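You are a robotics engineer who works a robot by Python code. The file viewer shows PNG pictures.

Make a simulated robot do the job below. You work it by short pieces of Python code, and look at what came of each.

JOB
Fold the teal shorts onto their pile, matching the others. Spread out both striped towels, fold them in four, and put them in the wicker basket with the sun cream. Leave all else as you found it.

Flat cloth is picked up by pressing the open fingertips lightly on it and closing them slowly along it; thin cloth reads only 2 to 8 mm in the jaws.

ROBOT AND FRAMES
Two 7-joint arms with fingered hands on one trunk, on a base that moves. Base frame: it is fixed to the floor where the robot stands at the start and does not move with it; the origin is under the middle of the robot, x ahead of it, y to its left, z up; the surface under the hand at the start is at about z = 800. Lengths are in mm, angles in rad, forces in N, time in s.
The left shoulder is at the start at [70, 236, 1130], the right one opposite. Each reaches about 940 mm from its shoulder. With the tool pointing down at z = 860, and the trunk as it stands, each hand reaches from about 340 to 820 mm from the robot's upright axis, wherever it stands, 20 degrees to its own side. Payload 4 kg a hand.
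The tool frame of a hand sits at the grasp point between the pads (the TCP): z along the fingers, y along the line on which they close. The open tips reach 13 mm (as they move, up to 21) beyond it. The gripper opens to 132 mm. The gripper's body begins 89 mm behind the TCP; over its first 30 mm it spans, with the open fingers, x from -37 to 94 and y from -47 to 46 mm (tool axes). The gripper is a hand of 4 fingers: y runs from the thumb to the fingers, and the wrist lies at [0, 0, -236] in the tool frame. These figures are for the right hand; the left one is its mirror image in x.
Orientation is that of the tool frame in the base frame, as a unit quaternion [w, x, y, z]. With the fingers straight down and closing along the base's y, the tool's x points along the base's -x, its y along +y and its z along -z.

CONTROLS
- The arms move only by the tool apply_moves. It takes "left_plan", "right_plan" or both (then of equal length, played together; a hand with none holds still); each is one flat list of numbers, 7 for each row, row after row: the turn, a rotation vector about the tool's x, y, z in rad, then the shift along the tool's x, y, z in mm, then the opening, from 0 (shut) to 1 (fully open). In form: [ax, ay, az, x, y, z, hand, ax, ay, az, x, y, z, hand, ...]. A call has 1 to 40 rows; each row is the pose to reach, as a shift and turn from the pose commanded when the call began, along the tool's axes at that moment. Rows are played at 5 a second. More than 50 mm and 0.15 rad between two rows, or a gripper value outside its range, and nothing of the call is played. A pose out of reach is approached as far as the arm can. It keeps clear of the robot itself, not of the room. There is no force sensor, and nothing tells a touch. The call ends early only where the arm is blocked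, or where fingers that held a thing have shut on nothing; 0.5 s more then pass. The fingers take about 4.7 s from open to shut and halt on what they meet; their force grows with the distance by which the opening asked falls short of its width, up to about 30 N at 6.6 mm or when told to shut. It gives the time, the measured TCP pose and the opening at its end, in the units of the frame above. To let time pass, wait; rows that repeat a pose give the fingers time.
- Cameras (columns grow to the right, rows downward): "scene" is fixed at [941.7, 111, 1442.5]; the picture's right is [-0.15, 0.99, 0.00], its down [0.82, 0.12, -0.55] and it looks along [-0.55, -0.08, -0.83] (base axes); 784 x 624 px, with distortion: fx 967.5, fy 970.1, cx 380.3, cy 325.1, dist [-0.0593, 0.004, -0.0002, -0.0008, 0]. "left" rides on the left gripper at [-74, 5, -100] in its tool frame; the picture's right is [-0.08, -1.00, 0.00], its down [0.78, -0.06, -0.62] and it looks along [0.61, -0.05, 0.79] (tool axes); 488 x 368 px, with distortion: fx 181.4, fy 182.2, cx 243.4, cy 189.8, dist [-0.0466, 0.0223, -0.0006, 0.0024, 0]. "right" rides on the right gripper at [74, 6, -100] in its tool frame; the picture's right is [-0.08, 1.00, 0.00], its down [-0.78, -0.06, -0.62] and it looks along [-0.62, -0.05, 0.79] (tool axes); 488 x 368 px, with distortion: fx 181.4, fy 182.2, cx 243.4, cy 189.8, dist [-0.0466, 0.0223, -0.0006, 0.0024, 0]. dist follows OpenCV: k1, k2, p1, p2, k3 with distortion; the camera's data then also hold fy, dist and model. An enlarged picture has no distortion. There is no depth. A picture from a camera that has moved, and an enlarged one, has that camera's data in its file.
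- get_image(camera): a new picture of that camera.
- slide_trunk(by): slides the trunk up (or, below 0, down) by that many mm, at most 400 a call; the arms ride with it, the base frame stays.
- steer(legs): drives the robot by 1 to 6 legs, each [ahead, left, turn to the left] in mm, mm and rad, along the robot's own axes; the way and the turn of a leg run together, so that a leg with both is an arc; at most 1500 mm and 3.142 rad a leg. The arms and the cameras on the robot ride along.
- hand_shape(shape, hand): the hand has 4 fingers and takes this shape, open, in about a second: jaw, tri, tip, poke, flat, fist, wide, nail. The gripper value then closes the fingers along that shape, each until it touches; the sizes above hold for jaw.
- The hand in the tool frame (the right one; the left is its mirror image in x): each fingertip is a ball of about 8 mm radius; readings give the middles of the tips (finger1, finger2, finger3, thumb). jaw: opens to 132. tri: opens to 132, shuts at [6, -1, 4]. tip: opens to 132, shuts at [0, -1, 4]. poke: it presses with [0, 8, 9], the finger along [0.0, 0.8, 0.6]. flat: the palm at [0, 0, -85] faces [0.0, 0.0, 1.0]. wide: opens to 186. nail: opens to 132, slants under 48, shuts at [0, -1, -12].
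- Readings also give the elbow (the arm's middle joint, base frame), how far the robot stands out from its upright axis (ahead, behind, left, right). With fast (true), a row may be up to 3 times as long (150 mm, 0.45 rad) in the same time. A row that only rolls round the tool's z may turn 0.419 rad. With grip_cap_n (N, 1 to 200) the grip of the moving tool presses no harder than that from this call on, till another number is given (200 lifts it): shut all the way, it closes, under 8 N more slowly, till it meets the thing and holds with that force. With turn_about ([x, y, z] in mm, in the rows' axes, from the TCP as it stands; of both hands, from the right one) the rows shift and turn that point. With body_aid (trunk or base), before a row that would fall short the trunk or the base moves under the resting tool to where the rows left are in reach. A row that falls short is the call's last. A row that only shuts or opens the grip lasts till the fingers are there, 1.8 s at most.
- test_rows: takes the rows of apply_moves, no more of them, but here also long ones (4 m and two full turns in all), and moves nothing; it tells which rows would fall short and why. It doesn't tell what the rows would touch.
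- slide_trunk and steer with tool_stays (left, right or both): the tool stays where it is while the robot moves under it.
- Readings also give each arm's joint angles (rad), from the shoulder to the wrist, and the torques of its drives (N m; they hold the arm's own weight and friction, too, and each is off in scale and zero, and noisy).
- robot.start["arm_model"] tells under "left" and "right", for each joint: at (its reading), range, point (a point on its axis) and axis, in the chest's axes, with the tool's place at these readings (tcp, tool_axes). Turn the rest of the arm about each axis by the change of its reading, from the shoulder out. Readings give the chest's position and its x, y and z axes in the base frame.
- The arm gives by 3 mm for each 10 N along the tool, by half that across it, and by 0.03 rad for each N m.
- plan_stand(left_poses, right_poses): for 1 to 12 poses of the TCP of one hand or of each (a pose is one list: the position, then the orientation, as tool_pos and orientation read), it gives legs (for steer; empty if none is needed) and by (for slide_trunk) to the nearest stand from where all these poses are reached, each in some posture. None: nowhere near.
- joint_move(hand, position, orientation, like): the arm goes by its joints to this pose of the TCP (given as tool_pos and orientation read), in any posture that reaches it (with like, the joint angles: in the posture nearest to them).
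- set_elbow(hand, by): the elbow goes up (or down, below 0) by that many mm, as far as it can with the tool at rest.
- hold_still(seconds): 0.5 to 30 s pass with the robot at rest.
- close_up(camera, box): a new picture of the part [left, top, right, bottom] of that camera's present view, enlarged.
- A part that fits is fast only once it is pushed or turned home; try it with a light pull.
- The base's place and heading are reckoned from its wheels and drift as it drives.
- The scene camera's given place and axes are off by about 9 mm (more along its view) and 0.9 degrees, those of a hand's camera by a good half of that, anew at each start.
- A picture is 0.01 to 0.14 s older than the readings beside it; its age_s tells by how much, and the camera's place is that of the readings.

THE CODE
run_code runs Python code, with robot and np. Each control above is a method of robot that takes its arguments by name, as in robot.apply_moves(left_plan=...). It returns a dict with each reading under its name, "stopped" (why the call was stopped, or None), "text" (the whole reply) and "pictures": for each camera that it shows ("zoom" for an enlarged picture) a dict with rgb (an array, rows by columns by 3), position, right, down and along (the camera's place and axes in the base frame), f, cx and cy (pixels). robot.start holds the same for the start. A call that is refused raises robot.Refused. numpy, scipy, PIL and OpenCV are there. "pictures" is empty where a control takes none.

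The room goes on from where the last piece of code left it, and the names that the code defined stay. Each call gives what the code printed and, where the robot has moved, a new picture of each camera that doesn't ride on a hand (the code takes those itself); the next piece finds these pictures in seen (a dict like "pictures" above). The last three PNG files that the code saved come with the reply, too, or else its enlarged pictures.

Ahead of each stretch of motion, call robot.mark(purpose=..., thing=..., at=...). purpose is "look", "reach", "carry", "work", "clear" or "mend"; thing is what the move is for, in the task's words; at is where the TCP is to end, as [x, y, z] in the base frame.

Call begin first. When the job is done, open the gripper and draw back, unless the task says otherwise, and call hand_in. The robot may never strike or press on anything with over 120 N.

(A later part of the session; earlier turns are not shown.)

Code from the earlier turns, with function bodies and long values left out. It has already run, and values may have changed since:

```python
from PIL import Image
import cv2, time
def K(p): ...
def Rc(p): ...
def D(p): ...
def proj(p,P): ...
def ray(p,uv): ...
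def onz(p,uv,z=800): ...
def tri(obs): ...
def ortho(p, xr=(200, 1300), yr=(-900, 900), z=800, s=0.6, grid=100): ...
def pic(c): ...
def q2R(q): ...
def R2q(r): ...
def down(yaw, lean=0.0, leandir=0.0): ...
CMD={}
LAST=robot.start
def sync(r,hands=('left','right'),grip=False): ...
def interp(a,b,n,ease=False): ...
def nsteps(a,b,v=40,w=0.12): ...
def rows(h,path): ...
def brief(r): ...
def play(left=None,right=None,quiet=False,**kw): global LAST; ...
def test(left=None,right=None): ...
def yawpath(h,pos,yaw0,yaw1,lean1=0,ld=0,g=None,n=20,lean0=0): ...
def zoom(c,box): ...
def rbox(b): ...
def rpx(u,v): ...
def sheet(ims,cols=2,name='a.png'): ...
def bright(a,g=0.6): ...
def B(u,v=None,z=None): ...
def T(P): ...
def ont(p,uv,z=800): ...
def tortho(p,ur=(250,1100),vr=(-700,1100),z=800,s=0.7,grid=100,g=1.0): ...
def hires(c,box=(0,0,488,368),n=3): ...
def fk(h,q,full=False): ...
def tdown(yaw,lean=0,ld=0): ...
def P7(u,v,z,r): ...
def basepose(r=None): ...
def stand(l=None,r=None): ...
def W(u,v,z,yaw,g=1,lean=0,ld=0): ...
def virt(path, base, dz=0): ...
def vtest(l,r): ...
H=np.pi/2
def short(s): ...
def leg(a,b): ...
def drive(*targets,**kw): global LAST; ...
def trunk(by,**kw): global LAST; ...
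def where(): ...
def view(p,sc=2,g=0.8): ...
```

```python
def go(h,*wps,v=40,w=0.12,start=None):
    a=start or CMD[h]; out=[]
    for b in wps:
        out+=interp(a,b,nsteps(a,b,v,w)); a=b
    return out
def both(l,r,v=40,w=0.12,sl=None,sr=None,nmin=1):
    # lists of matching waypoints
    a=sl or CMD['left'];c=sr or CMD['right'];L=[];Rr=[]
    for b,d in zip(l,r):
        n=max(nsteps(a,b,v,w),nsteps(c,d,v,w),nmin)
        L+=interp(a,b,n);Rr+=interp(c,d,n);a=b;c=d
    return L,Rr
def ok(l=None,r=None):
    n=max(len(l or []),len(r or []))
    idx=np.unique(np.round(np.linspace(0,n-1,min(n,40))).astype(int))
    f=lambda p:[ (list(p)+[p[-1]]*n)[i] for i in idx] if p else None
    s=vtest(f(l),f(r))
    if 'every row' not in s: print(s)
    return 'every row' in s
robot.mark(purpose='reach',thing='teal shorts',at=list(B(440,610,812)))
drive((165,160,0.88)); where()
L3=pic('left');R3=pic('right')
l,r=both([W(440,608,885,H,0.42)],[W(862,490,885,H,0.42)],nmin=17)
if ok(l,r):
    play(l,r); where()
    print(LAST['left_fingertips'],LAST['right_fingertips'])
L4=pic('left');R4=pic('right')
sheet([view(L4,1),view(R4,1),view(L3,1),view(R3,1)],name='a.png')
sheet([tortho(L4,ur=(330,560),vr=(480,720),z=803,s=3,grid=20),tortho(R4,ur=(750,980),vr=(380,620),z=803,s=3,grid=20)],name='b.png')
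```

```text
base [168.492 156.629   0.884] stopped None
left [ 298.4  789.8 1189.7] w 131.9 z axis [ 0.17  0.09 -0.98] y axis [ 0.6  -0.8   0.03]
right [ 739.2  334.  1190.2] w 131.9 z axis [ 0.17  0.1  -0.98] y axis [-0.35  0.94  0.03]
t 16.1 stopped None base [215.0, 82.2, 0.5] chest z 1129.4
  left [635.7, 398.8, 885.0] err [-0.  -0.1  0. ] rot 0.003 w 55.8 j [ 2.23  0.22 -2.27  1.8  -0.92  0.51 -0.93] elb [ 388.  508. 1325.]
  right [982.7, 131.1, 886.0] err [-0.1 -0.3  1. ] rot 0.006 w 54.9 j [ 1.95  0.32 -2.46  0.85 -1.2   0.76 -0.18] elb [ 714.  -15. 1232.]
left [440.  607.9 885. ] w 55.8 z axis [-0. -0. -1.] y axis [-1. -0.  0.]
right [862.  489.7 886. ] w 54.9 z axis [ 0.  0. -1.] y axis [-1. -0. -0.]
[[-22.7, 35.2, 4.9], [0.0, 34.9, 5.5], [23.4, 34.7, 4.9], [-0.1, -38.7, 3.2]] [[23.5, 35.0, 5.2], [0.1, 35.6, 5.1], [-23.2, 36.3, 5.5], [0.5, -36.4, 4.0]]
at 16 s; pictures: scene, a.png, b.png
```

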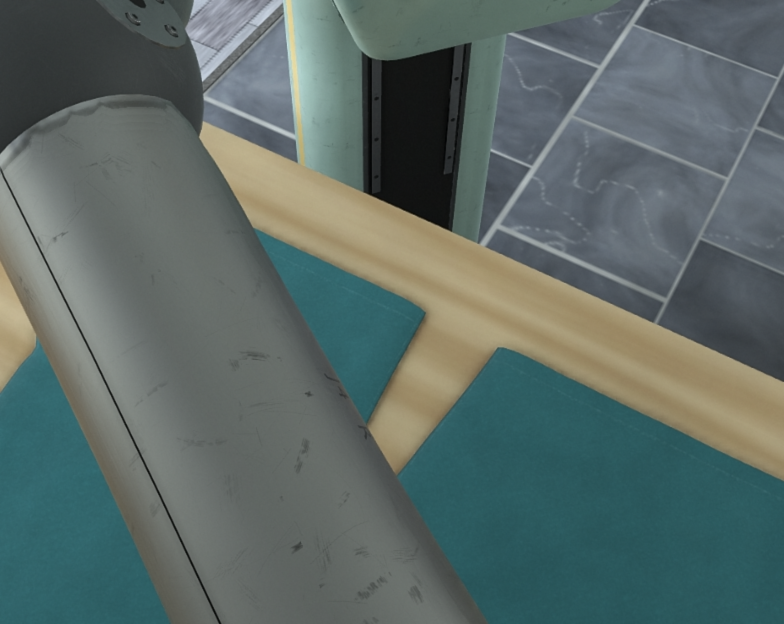

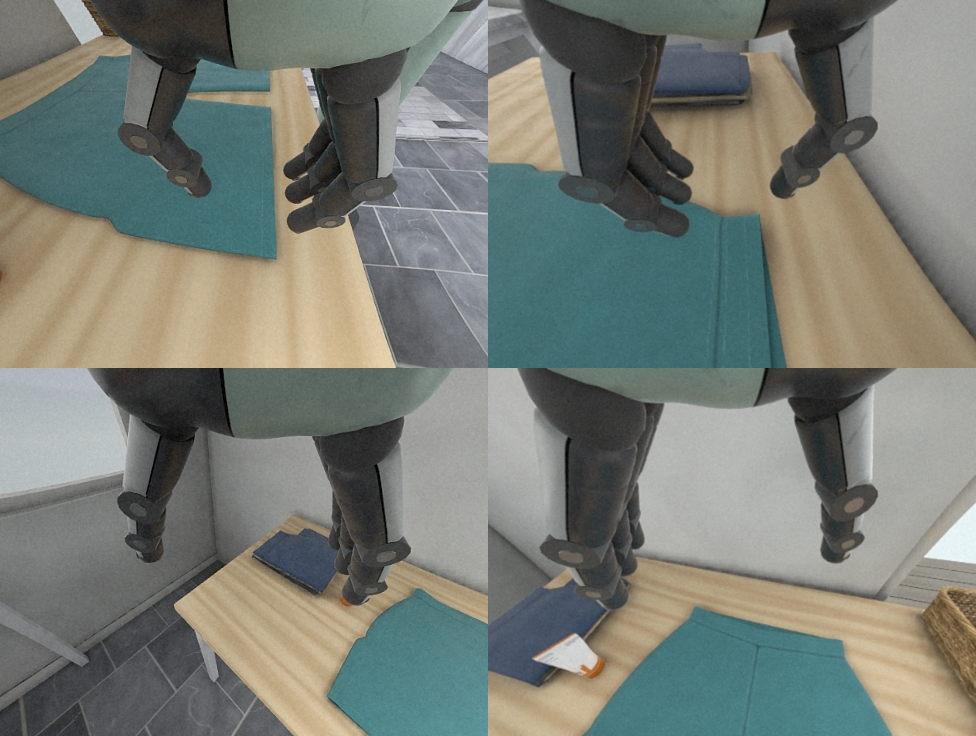

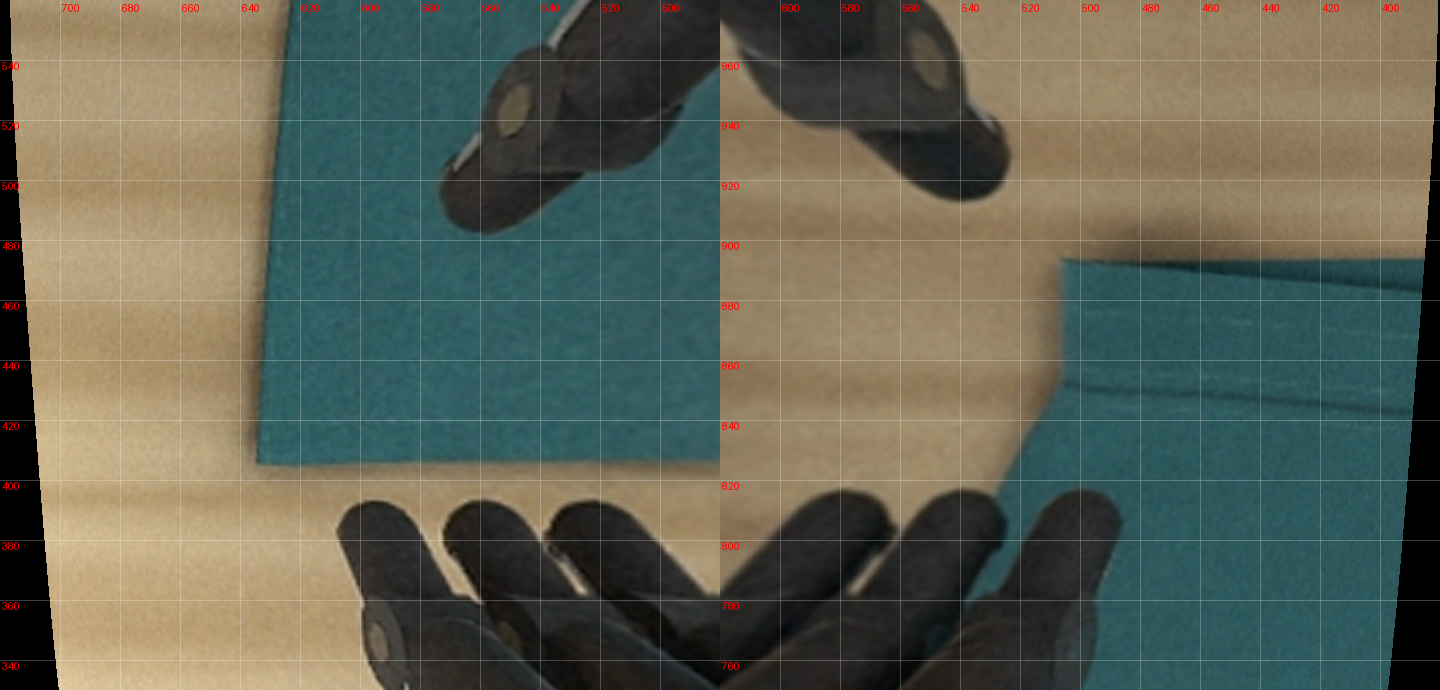

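```python
def feel(hs=('left','right')):
    for h in hs:
        f=np.array(LAST[h+'_fingertips']);e=T(np.array(LAST[h+'_tool_pos'])-CMD[h][0])
        print(f"  {h} cmd z {CMD[h][0][2]:.1f} err {np.round(e,1)} w {LAST[h+'_width']} tips z {f[:,2]} y {f[:,1]} tq {LAST[h+'_joint torques']}")
feel()
l,r=both([W(457,613,835,H,0.42),W(457,613,822,H,0.42)],[W(843,490,835,H,0.42),W(843,490,822,H,0.42)],v=25)
play(l,r,quiet=True);feel()
for z in (818,815):
    play([W(457,613,z,H,0.42)],[W(843,490,z,H,0.42)],quiet=True);feel()
def tipzoom(h,box=(150,80,340,225)): return Image.fromarray(bright(zoom(h,box)['rgb'],.7)).rotate(180)
sheet([tipzoom('left').resize((732,558)),tipzoom('right').resize((732,558))],name='a.png')
```

```text
left cmd z 885.0 err [ 0.  -0.1  0. ] w 55.8 tips z [4.9 5.5 4.9 3.2] y [ 35.2  34.9  34.7 -38.7] tq [20.34, 2.4, 5.6, -4.71, 0.1, -0.11, 0.01]
  right cmd z 885.0 err [ 0.  -0.3  1. ] w 54.9 tips z [5.2 5.1 5.5 4. ] y [ 35.   35.6  36.3 -36.4] tq [26.74, -1.16, 3.48, -6.72, 0.06, 0.19, 0.1]
  left cmd z 822.0 err [-0.1  0.1  0.4] w 55.8 tips z [4.9 5.5 4.9 3.2] y [ 35.2  34.9  34.7 -38.7] tq [21.33, 1.99, 6.54, -3.77, -0.06, -0.11, 0.01]
  right cmd z 822.0 err [-0.1 -0.8  0. ] w 55.1 tips z [5.2 5.1 5.5 4. ] y [ 35.   35.6  36.3 -36.4] tq [26.71, -0.55, 5.29, -5.53, 0.08, 0.05, 0.09]
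  left cmd z 818.0 err [0.2 0.  0. ] w 55.8 tips z [4.9 5.5 4.9 3.2] y [ 35.2  34.9  34.7 -38.7] tq [20.54, 2.11, 6.19, -3.94, -0.1, -0.03, -0.01]
  right cmd z 818.0 err [ 0.  -1.1  0.5] w 55.1 tips z [5.2 5.1 5.5 4. ] y [ 35.   35.6  36.3 -36.4] tq [26.58, -0.43, 5.12, -5.22, -0.05, 0.09, 0.02]
  left cmd z 815.0 err [ 0.6 -0.   0.4] w 55.9 tips z [4.9 5.5 4.9 3.2] y [ 35.2  34.9  34.7 -38.7] tq [20.76, 1.81, 5.79, -3.83, 0.04, -0.03, 0.05]
  right cmd z 815.0 err [ 0.1 -1.3  1. ] w 55.1 tips z [5.2 5.1 5.5 4. ] y [ 35.   35.6  36.3 -36.4] tq [26.55, -0.51, 4.98, -4.99, -0.01, 0.04, 0.05]
at 19 s; pictures: scene, a.png
```

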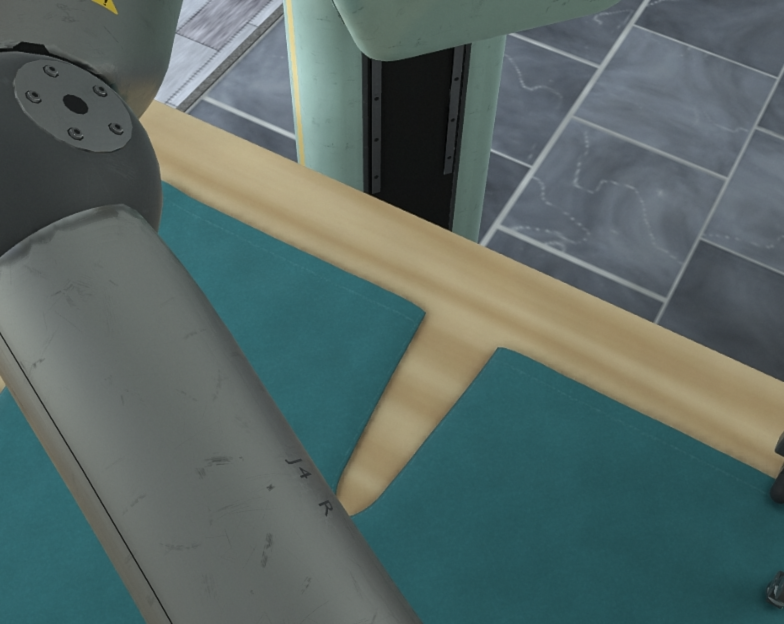

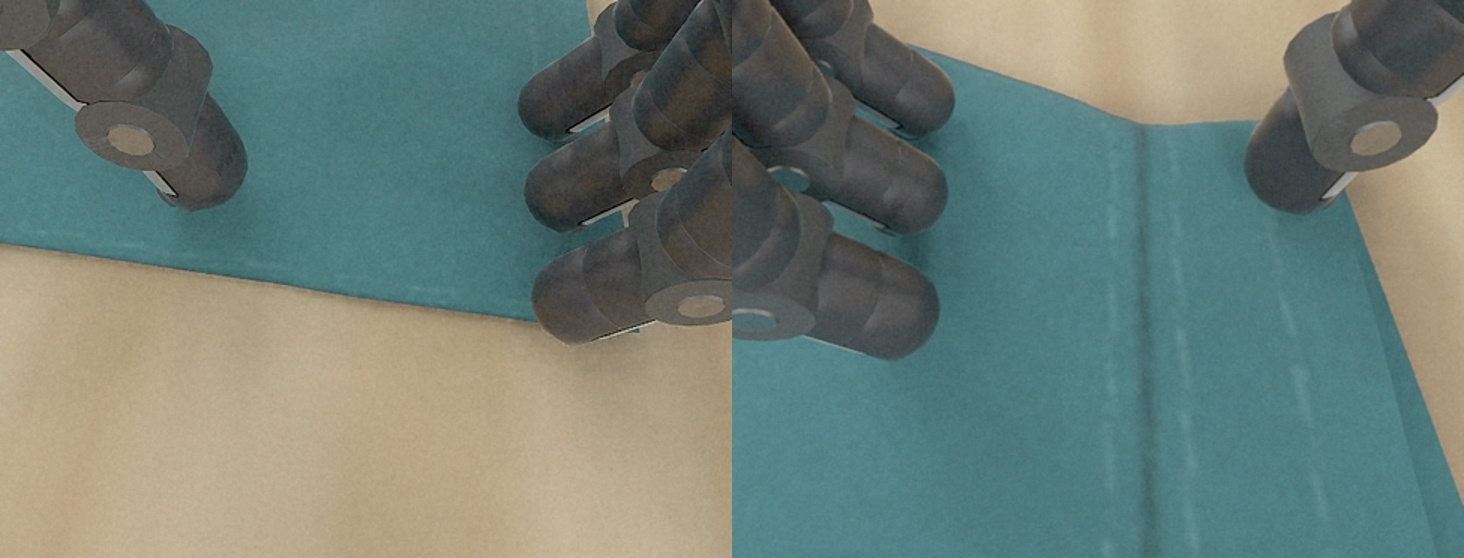

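```python
print(LAST['time']); where()
play([W(457,613,812,H,0.42)],[W(843,490,812,H,0.42)],quiet=True);feel()
sheet([tipzoom('left').resize((732,558)),tipzoom('right').resize((732,558))],name='a.png')
```

```text
18.9
left [457.6 613.  815.4] w 55.9 z axis [-0.01  0.   -1.  ] y axis [-1.   -0.    0.01]
right [843.1 488.7 816. ] w 55.1 z axis [ 0.  0. -1.] y axis [-1. -0. -0.]
  left cmd z 812.0 err [0.5 0.2 2.4] w 55.9 tips z [4.9 5.4 4.9 3.2] y [ 35.2  36.1  34.7 -38.7] tq [19.51, 1.42, 4.8, -3.51, -0.06, -0.33, 0.0]
  right cmd z 812.0 err [-0.1 -1.3  1.9] w 55.1 tips z [5.2 5.1 5.5 4. ] y [ 35.   35.6  36.3 -36.4] tq [24.8, -0.69, 4.92, -5.05, -0.1, 0.05, 0.06]
at 19 s; pictures: scene, a.png
```

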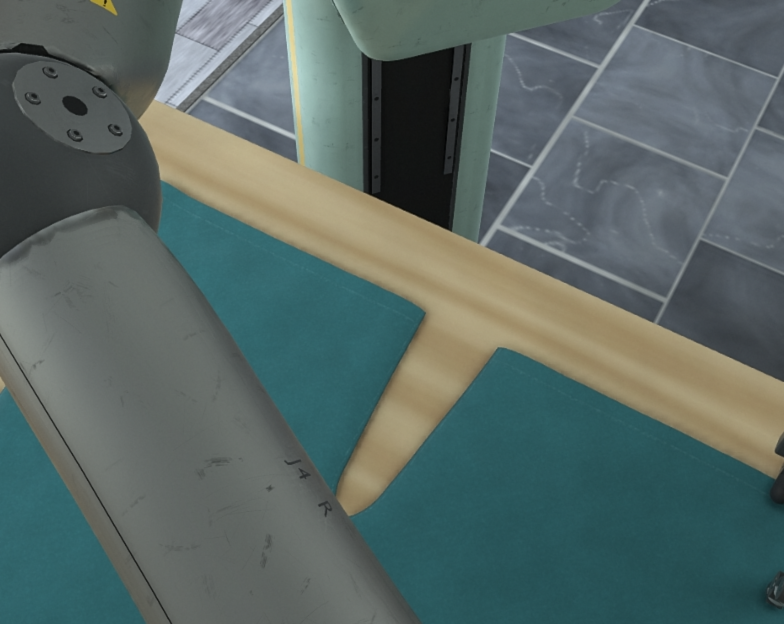

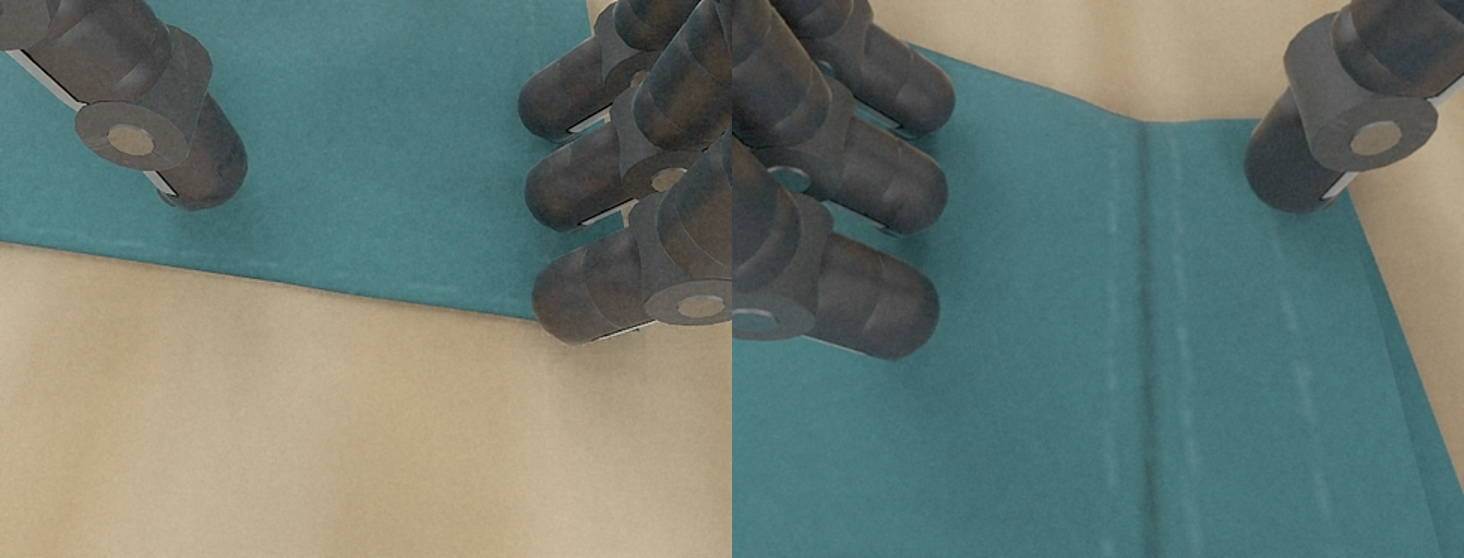

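```python
def pinch_path(u,v,z,yaw,g0,du,dv,n=14,lean=0.02,hold=3):
    # lean lowers the (shorter) thumb
    ld=yaw+H
    out=[W(u+du*i/n,v+dv*i/n,z,yaw,g0*(1-i/n),lean,ld) for i in range(n+1)]
    return out+[out[-1]]*hold
t0=time.time()
r=play(pinch_path(457,613,811,H,0.42,27,0),pinch_path(843,490,811,H,0.42,-27,0),quiet=True);feel();print(time.time()-t0)
sheet([tipzoom('left').resize((732,558)),tipzoom('right').resize((732,558)),view(pic('left'),1).resize((732,558)),view(pic('right'),1).resize((732,558))],name='a.png')
```

```text
STOPPED stopped in row 18 (right hand): the held thing left the tool; the commanded pose is now the measured one
t 23.9 stopped stopped in row 18 (right hand): the held thing left the tool; the commanded pose is now the measured one base [215.0, 82.2, 0.5] chest z 1129.0
  left [679.0, 386.5, 815.6] err [ 0.6 -0.5  4.6] rot 0.005 w 0.0 j [ 2.01  0.11 -2.24  1.57 -0.97  0.44 -1.01] elb [ 441.  492. 1259.]
  right [940.4, 147.5, 814.8] err [ 0.3 -1.1  3.8] rot 0.004 w 0.0 j [ 1.85  0.43 -2.24  1.05 -1.19  0.5  -0.06] elb [ 727.  -44. 1199.]
  left cmd z 815.6 err [0. 0. 0.] w 0.0 tips z [-2.   7.3 -0.2 -2.4] y [-5.9 14.9 -1.9  3.9] tq [20.24, 2.83, 5.11, -3.86, -0.05, -0.15, 0.04]
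  right cmd z 814.8 err [0. 0. 0.] w 0.0 tips z [-2.   6.9 -1.9 -2.9] y [-9.  13.3 -8.5  6. ] tq [24.45, -0.76, 5.85, -3.62, 0.1, 0.2, 0.12]
50.17084288597107
at 24 s; pictures: scene, a.png
```

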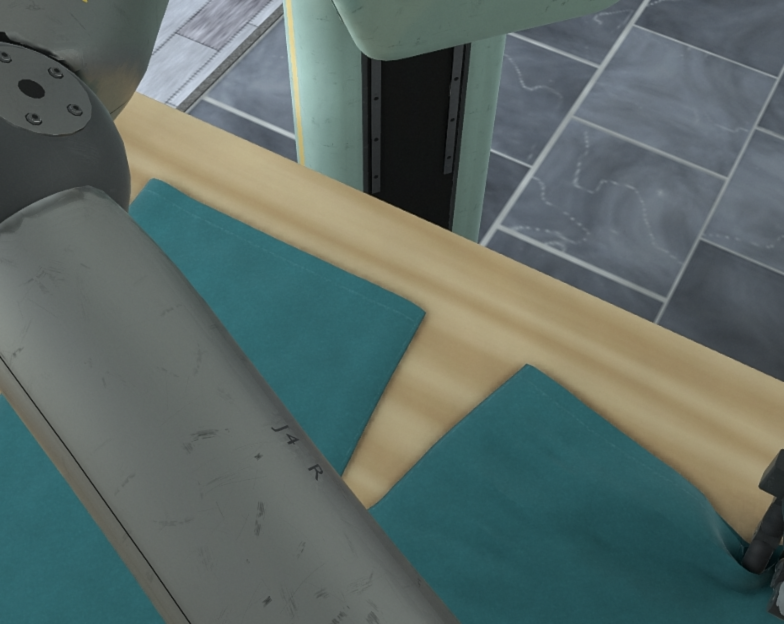

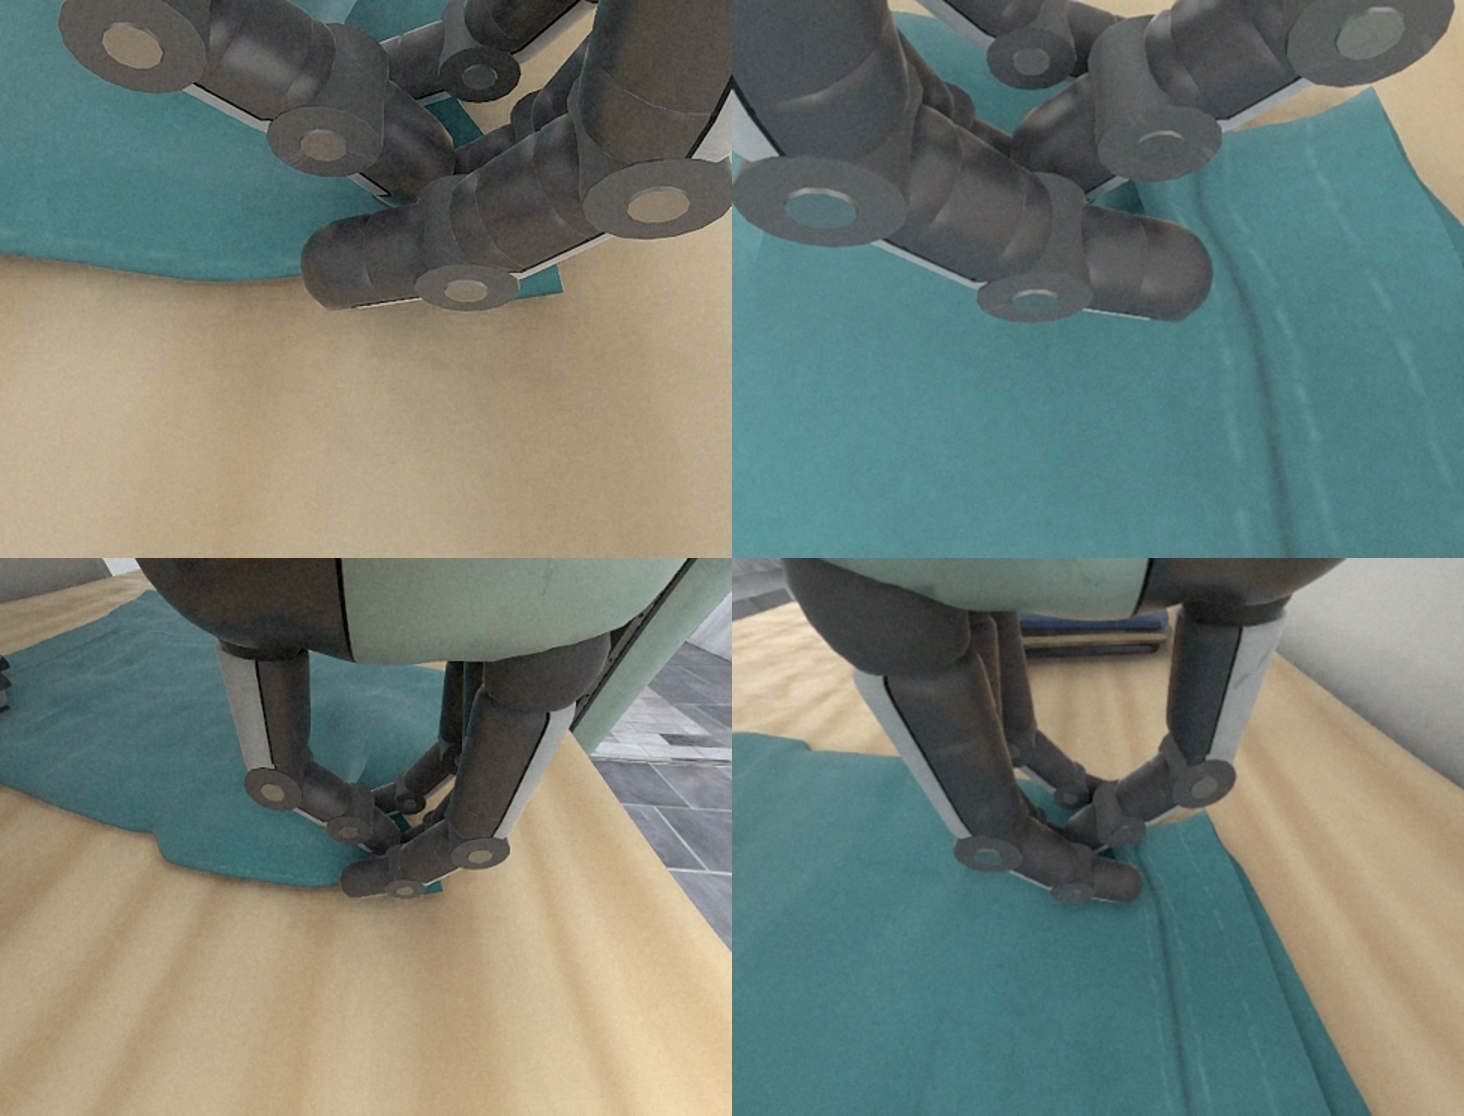

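```python
print(r['text'])
a=Image.fromarray(bright(zoom('scene',[644,470,784,624])['rgb'],.7))
b=Image.fromarray(bright(zoom('left',[200,110,290,180])['rgb'],.6)).rotate(180).resize((732,558))
c=Image.fromarray(bright(zoom('right',[200,110,290,180])['rgb'],.6)).rotate(180).resize((732,558))
d=Image.fromarray(bright(zoom('left',[400,200,488,300])['rgb'],.6)).rotate(180)
sheet([a,d,b,c],name='a.png')
```

```text
time: 23.9
left_tool_pos: [679.0, 386.5, 815.6]
left_orientation: [-0.004, -0.559, 0.829, 0.01]
left_width: 0.0
left_shape: jaw
left_fingertips: [[-23.4, -5.9, -2.0], [0.4, 14.9, 7.3], [23.1, -1.9, -0.2], [0.3, 3.9, -2.4]]
left_joint angles: [2.009, 0.112, -2.241, 1.571, -0.974, 0.438, -1.011]
left_joint torques: [20.24, 2.83, 5.11, -3.86, -0.05, -0.15, 0.04]
left_elbow: [440.9, 492.0, 1258.9]
right_tool_pos: [940.4, 147.5, 814.8]
right_orientation: [-0.004, -0.56, 0.828, 0.009]
right_width: 0.0
right_shape: jaw
right_fingertips: [[22.4, -9.0, -2.0], [-0.3, 13.3, 6.9], [-22.8, -8.5, -1.9], [-0.6, 6.0, -2.9]]
right_joint angles: [1.847, 0.429, -2.244, 1.052, -1.192, 0.503, -0.059]
right_joint torques: [24.45, -0.76, 5.85, -3.62, 0.1, 0.2, 0.12]
right_elbow: [726.9, -44.0, 1198.9]
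left joints allow a turn about the tool's z of: [2.094, -4.189]
right joints allow a turn about the tool's z of: [3.142, -3.142]
trunk travel left (down, up): [-609.0, 331.0]
robot x, y, heading: [215.0, 82.2, 0.5]
stands out: [720.0, 290.0, 320.0, 440.0]
chest position: [218.7, 86.3, 1129.0]
chest axes: [[0.8792, 0.4765, -0.0037], [-0.4765, 0.8792, 0.0009], [0.0037, 0.001, 1.0]]
stopped in row 18 (right hand): the held thing left the tool; the commanded pose is now the measured one
at 27 s; pictures: a.png
```

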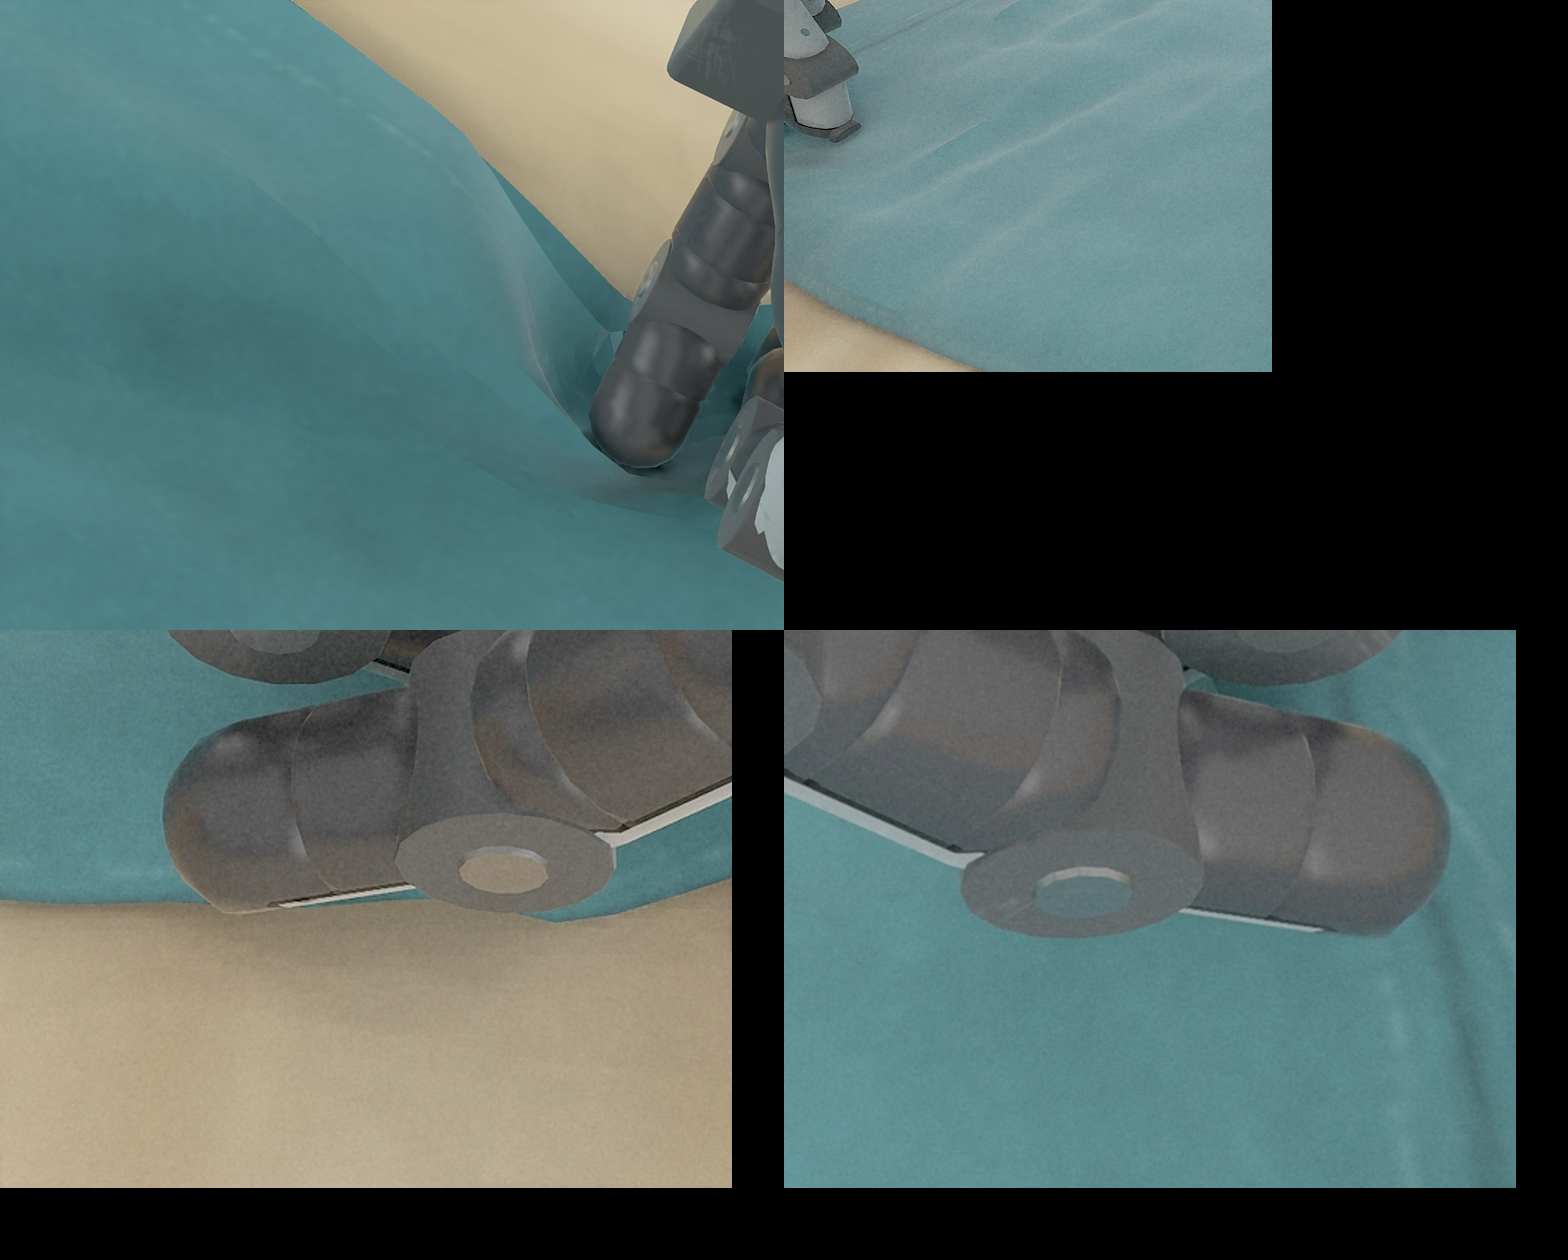

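```python
robot.mark(purpose='work',thing='teal shorts',at=list(B(484,605,850)))
l,r_=both([W(484,606,850,H,0)],[W(816,483,850,H,0)],v=12)
r=play(l,r_,quiet=True);feel()
sheet([tipzoom('left').resize((732,558)),tipzoom('right').resize((732,558)),view(pic('left'),1).resize((732,558)),view(pic('right'),1).resize((732,558))],name='a.png')
```

```text
left cmd z 850.0 err [-0.2  0.5 -1.1] w 0.0 tips z [-1.1  9.9 -1.6 -3.8] y [-12.3  18.4 -10.2   9.1] tq [20.4, 1.55, 5.97, -4.26, 0.08, 0.04, 0.05]
  right cmd z 850.0 err [ 0.   1.  -1.7] w 0.0 tips z [5.8 7.8 3.6 1.9] y [ 1.8 11.1  1.1 -2.5] tq [25.31, -1.6, 5.49, -4.61, -0.02, 0.12, 0.0]
at 28 s; pictures: scene, a.png
```

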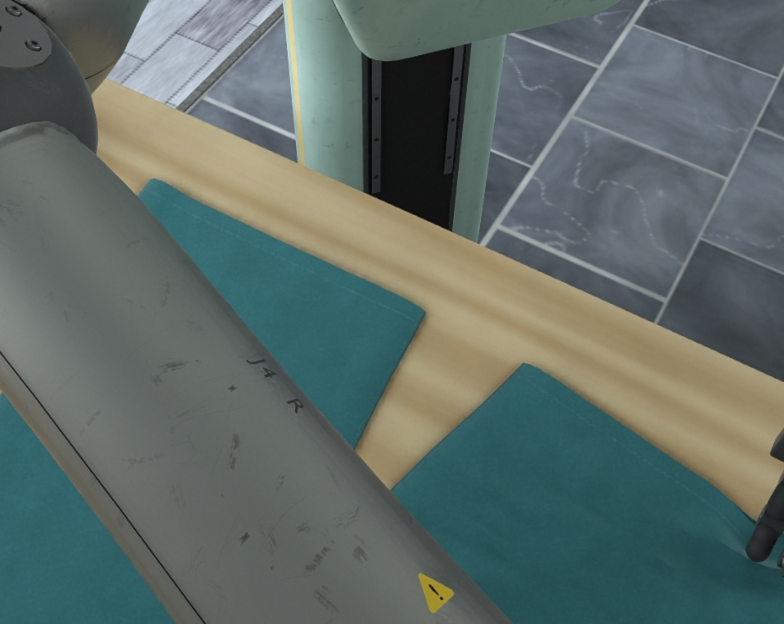

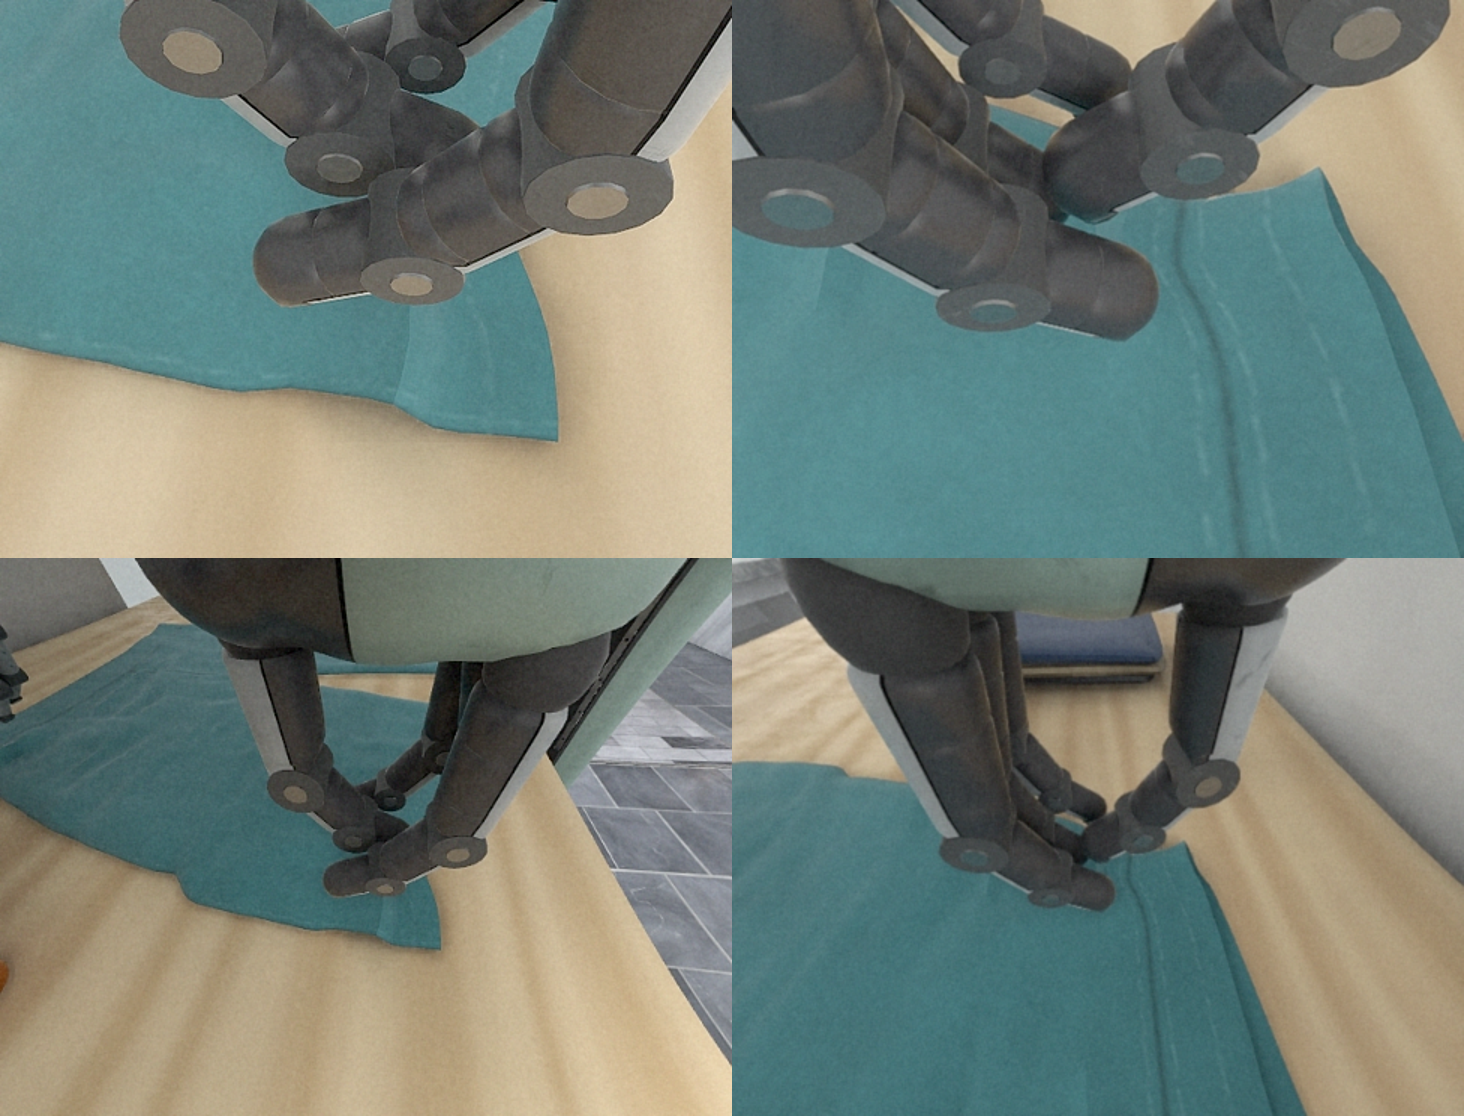

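```python
L5=pic('left');R5=pic('right')
hl=hires('left',(60,0,488,250),n=3);hr=hires('right',(60,0,488,250),n=3)
sheet([tortho([L5]+hl,ur=(380,700),vr=(440,720),z=803,s=2.6,grid=20,g=.7),tortho([R5]+hr,ur=(620,940),vr=(360,640),z=803,s=2.6,grid=20,g=.7)],name='a.png')
sheet([Image.fromarray(bright(zoom('left',b)['rgb'],.6)).rotate(180).resize((732,558)) for b in ([400,200,488,266],)]+[Image.fromarray(bright(zoom('right',b)['rgb'],.6)).rotate(180).resize((732,558)) for b in ([400,200,488,266],)],name='b.png')
```

```text
at 32 s; pictures: a.png, b.png
```

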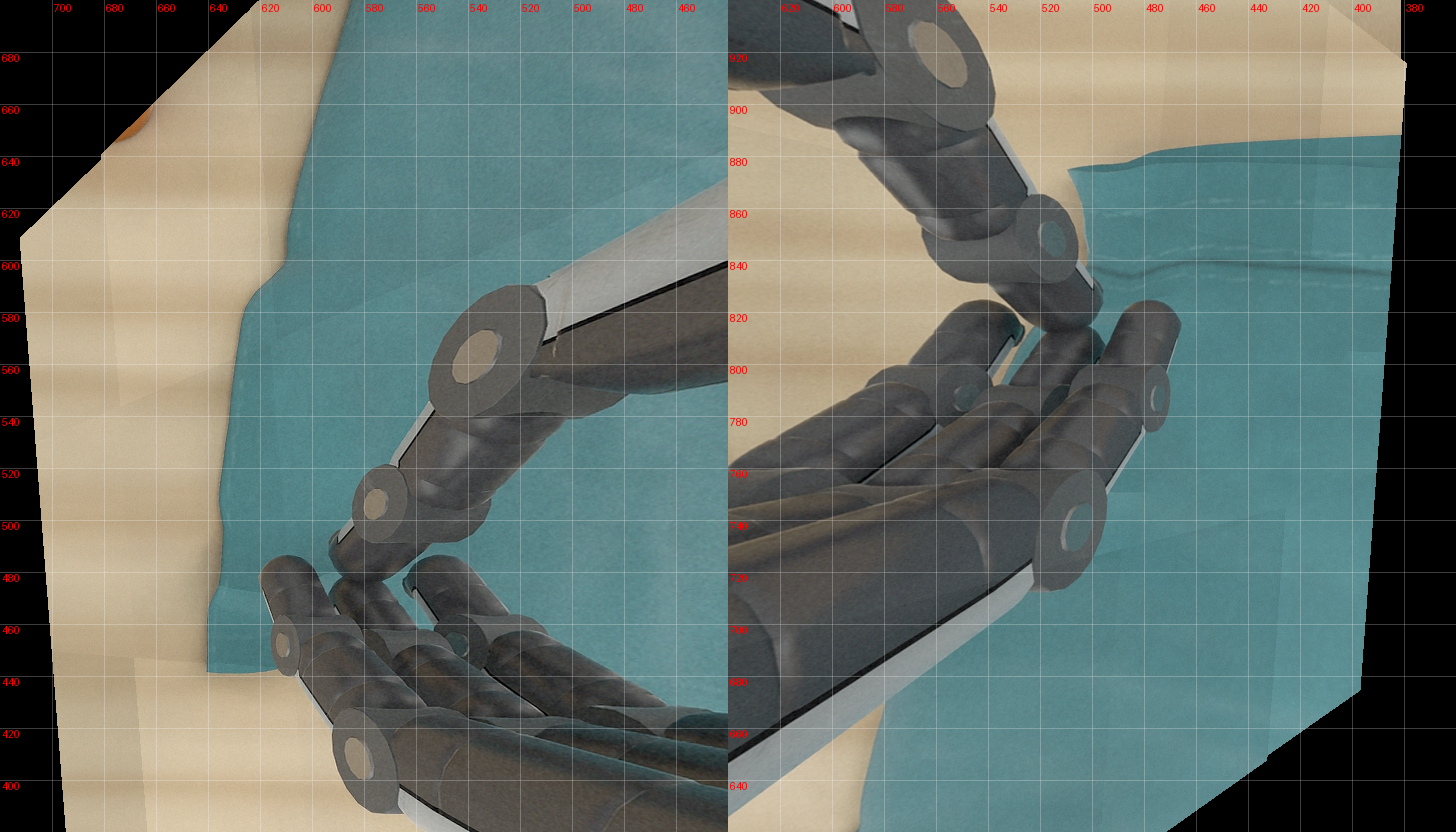

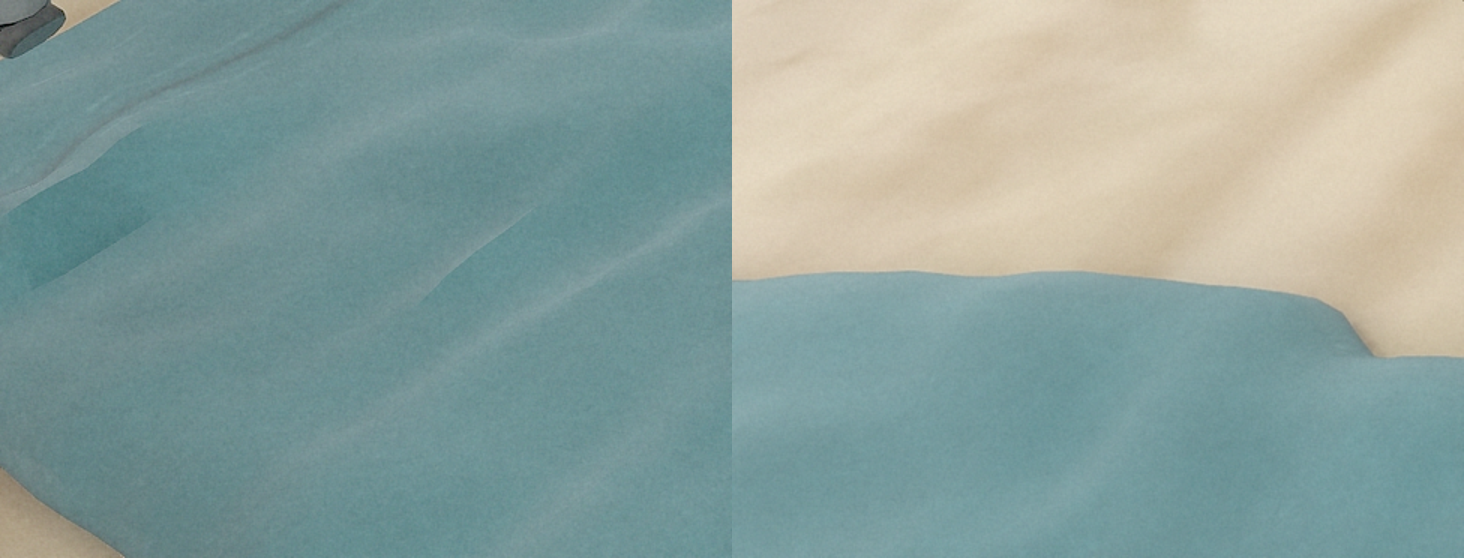

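```python
def zat(c,P,half=22,g=.55,size=(732,558),p=None):
    p=p or pic(c); u,v=proj(p,B(*P))[0]; w,h=(784,624) if c=='scene' else (488,368)
    hw=half*4/3 if c!='scene' else half*784/624
    box=[np.clip(u-hw,0,w-2*hw),np.clip(v-half,0,h-2*half)];box+=[box[0]+2*hw,box[1]+2*half]
    z=zoom(c,box); im=Image.fromarray(bright(z['rgb'],g))
    return (im if c=='scene' else im.rotate(180)).resize(size,Image.LANCZOS)
def stretch(im):
    a=np.asarray(im).astype(float);g=cv2.GaussianBlur(a.mean(2),(0,0),1.2);m=(a[...,1]>a[...,0]+15)
    lo,hi=np.percentile(g[m],[0.5,99.5]);return Image.fromarray(np.clip((g-lo)/(hi-lo)*255,0,255).astype(np.uint8)).convert('RGB')
a=zat('left',(478,622,803),30);b=zat('left',(560,600,803),40);c=zat('right',(800,450,803),40);d=Image.fromarray(zoom('scene',[560,420,784,624])['rgb']).resize((732,558))
sheet([stretch(a),stretch(b),stretch(c),stretch(d)],name='a.png')
tortho(L4,ur=(380,700),vr=(440,720),z=803,s=2.6,grid=20,g=.7).save('b.png')
```

```text
at 32 s; pictures: a.png, b.png
```

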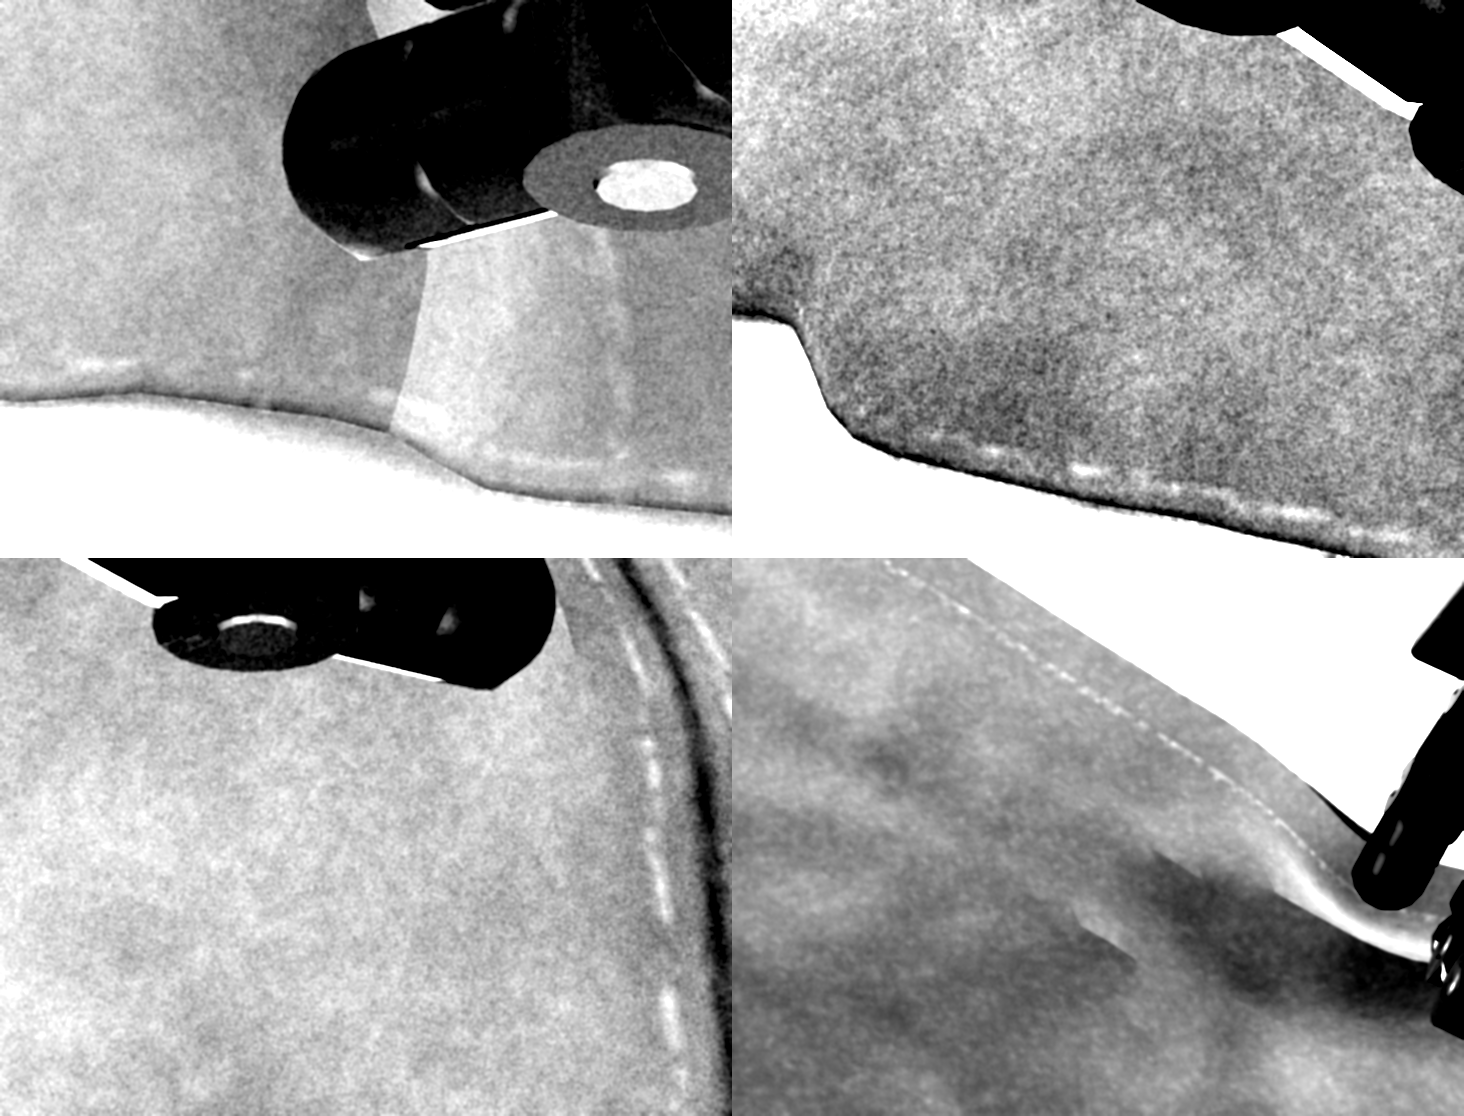

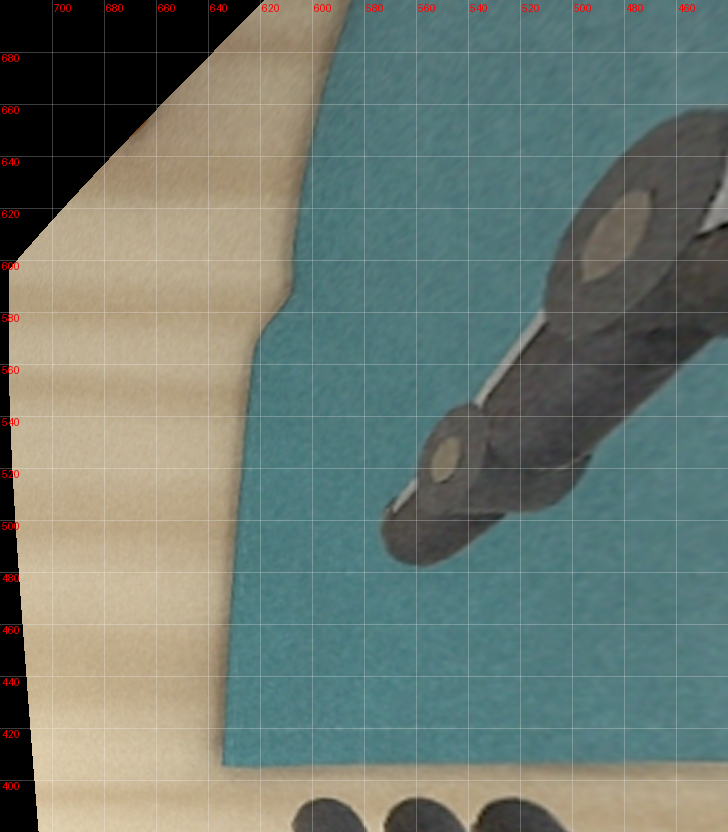

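```python
def ydir(yaw): return np.array([-np.sin(yaw),np.cos(yaw)])
def stroke(c,yaw,z,w0,w1,share,dl=(2.5,3.0),step=4.0):
    # c: TCP (u,v) at the start; share: part of the closing done by the fingers (rest by the thumb)
    n=max(1,int(round(abs(w0-w1)/step))); out=[]
    for i in range(n+1):
        t=i/n; w=w0+(w1-w0)*t
        p=np.array(c,float)-ydir(yaw)*(w0-w)*(share-.5)
        lean=min(0.08,(dl[0]+(dl[1]-dl[0])*t)/(w+18))
        out.append(W(p[0],p[1],z,yaw,w/132,lean,yaw+H))
    return out
def cur(h): return T(CMD[h][0])
def tips(name='a.png',hs=('left','right'),box=(120,70,370,258)):
    sheet([tipzoom(h,box).resize((732,552),Image.LANCZOS) for h in hs],name=name)
robot.mark(purpose='mend',thing='teal shorts',at=list(B(516,615,810)))
sl=stroke((516,615),1.46,808.5,105,55,0.7); sr=stroke((802,510),1.25,808.5,105,55,0.3)
def above(p,dz,g=None): return (p[0]+[0,0,dz],p[1],p[2] if g is None else g)
l,r_=both([above(sl[0],30)],[above(sr[0],30)],nmin=18)
l2,r2=both([above(sl[0],10),sl[0]],[above(sr[0],10),sr[0]],v=8,sl=l[-1],sr=r_[-1])
t0=time.time()
if ok(l+l2+sl,r_+r2+sr):
    play(l+l2,r_+r2,quiet=True,grip_cap_n=10);feel()
    tips('a.png')
    play(sl[1:],sr[1:],quiet=True);feel()
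    tips('b.png')
print(time.time()-t0)
```

```text
left cmd z 808.5 err [-0.1  0.6  5.1] w 104.7 tips z [5.5 5.  4.8 3.9] y [ 59.6  60.8  60.3 -62. ] tq [15.12, 1.03, 4.06, -2.57, 0.38, 0.05, 0.05]
  right cmd z 808.5 err [-1.3  0.9  3.9] w 104.0 tips z [6.7 5.6 6.5 3.3] y [ 60.   59.1  60.  -62.1] tq [20.27, -0.28, 3.59, -3.73, 0.11, 0.28, 0.0]
  left cmd z 808.5 err [0.8 0.1 4.9] w 49.6 tips z [4.7 5.1 3.4 1.6] y [ 31.7  33.3  34.2 -31.6] tq [15.54, 1.73, 1.95, -3.17, -0.33, -0.14, 0.11]
  right cmd z 808.5 err [0.8 0.6 3.6] w 47.3 tips z [5.5 5.1 4.9 2.3] y [ 33.3  32.5  31.3 -29.8] tq [19.9, -0.5, 4.29, -3.08, 0.26, 0.41, -0.02]
51.26824975013733
at 40 s; pictures: scene, a.png, b.png
```

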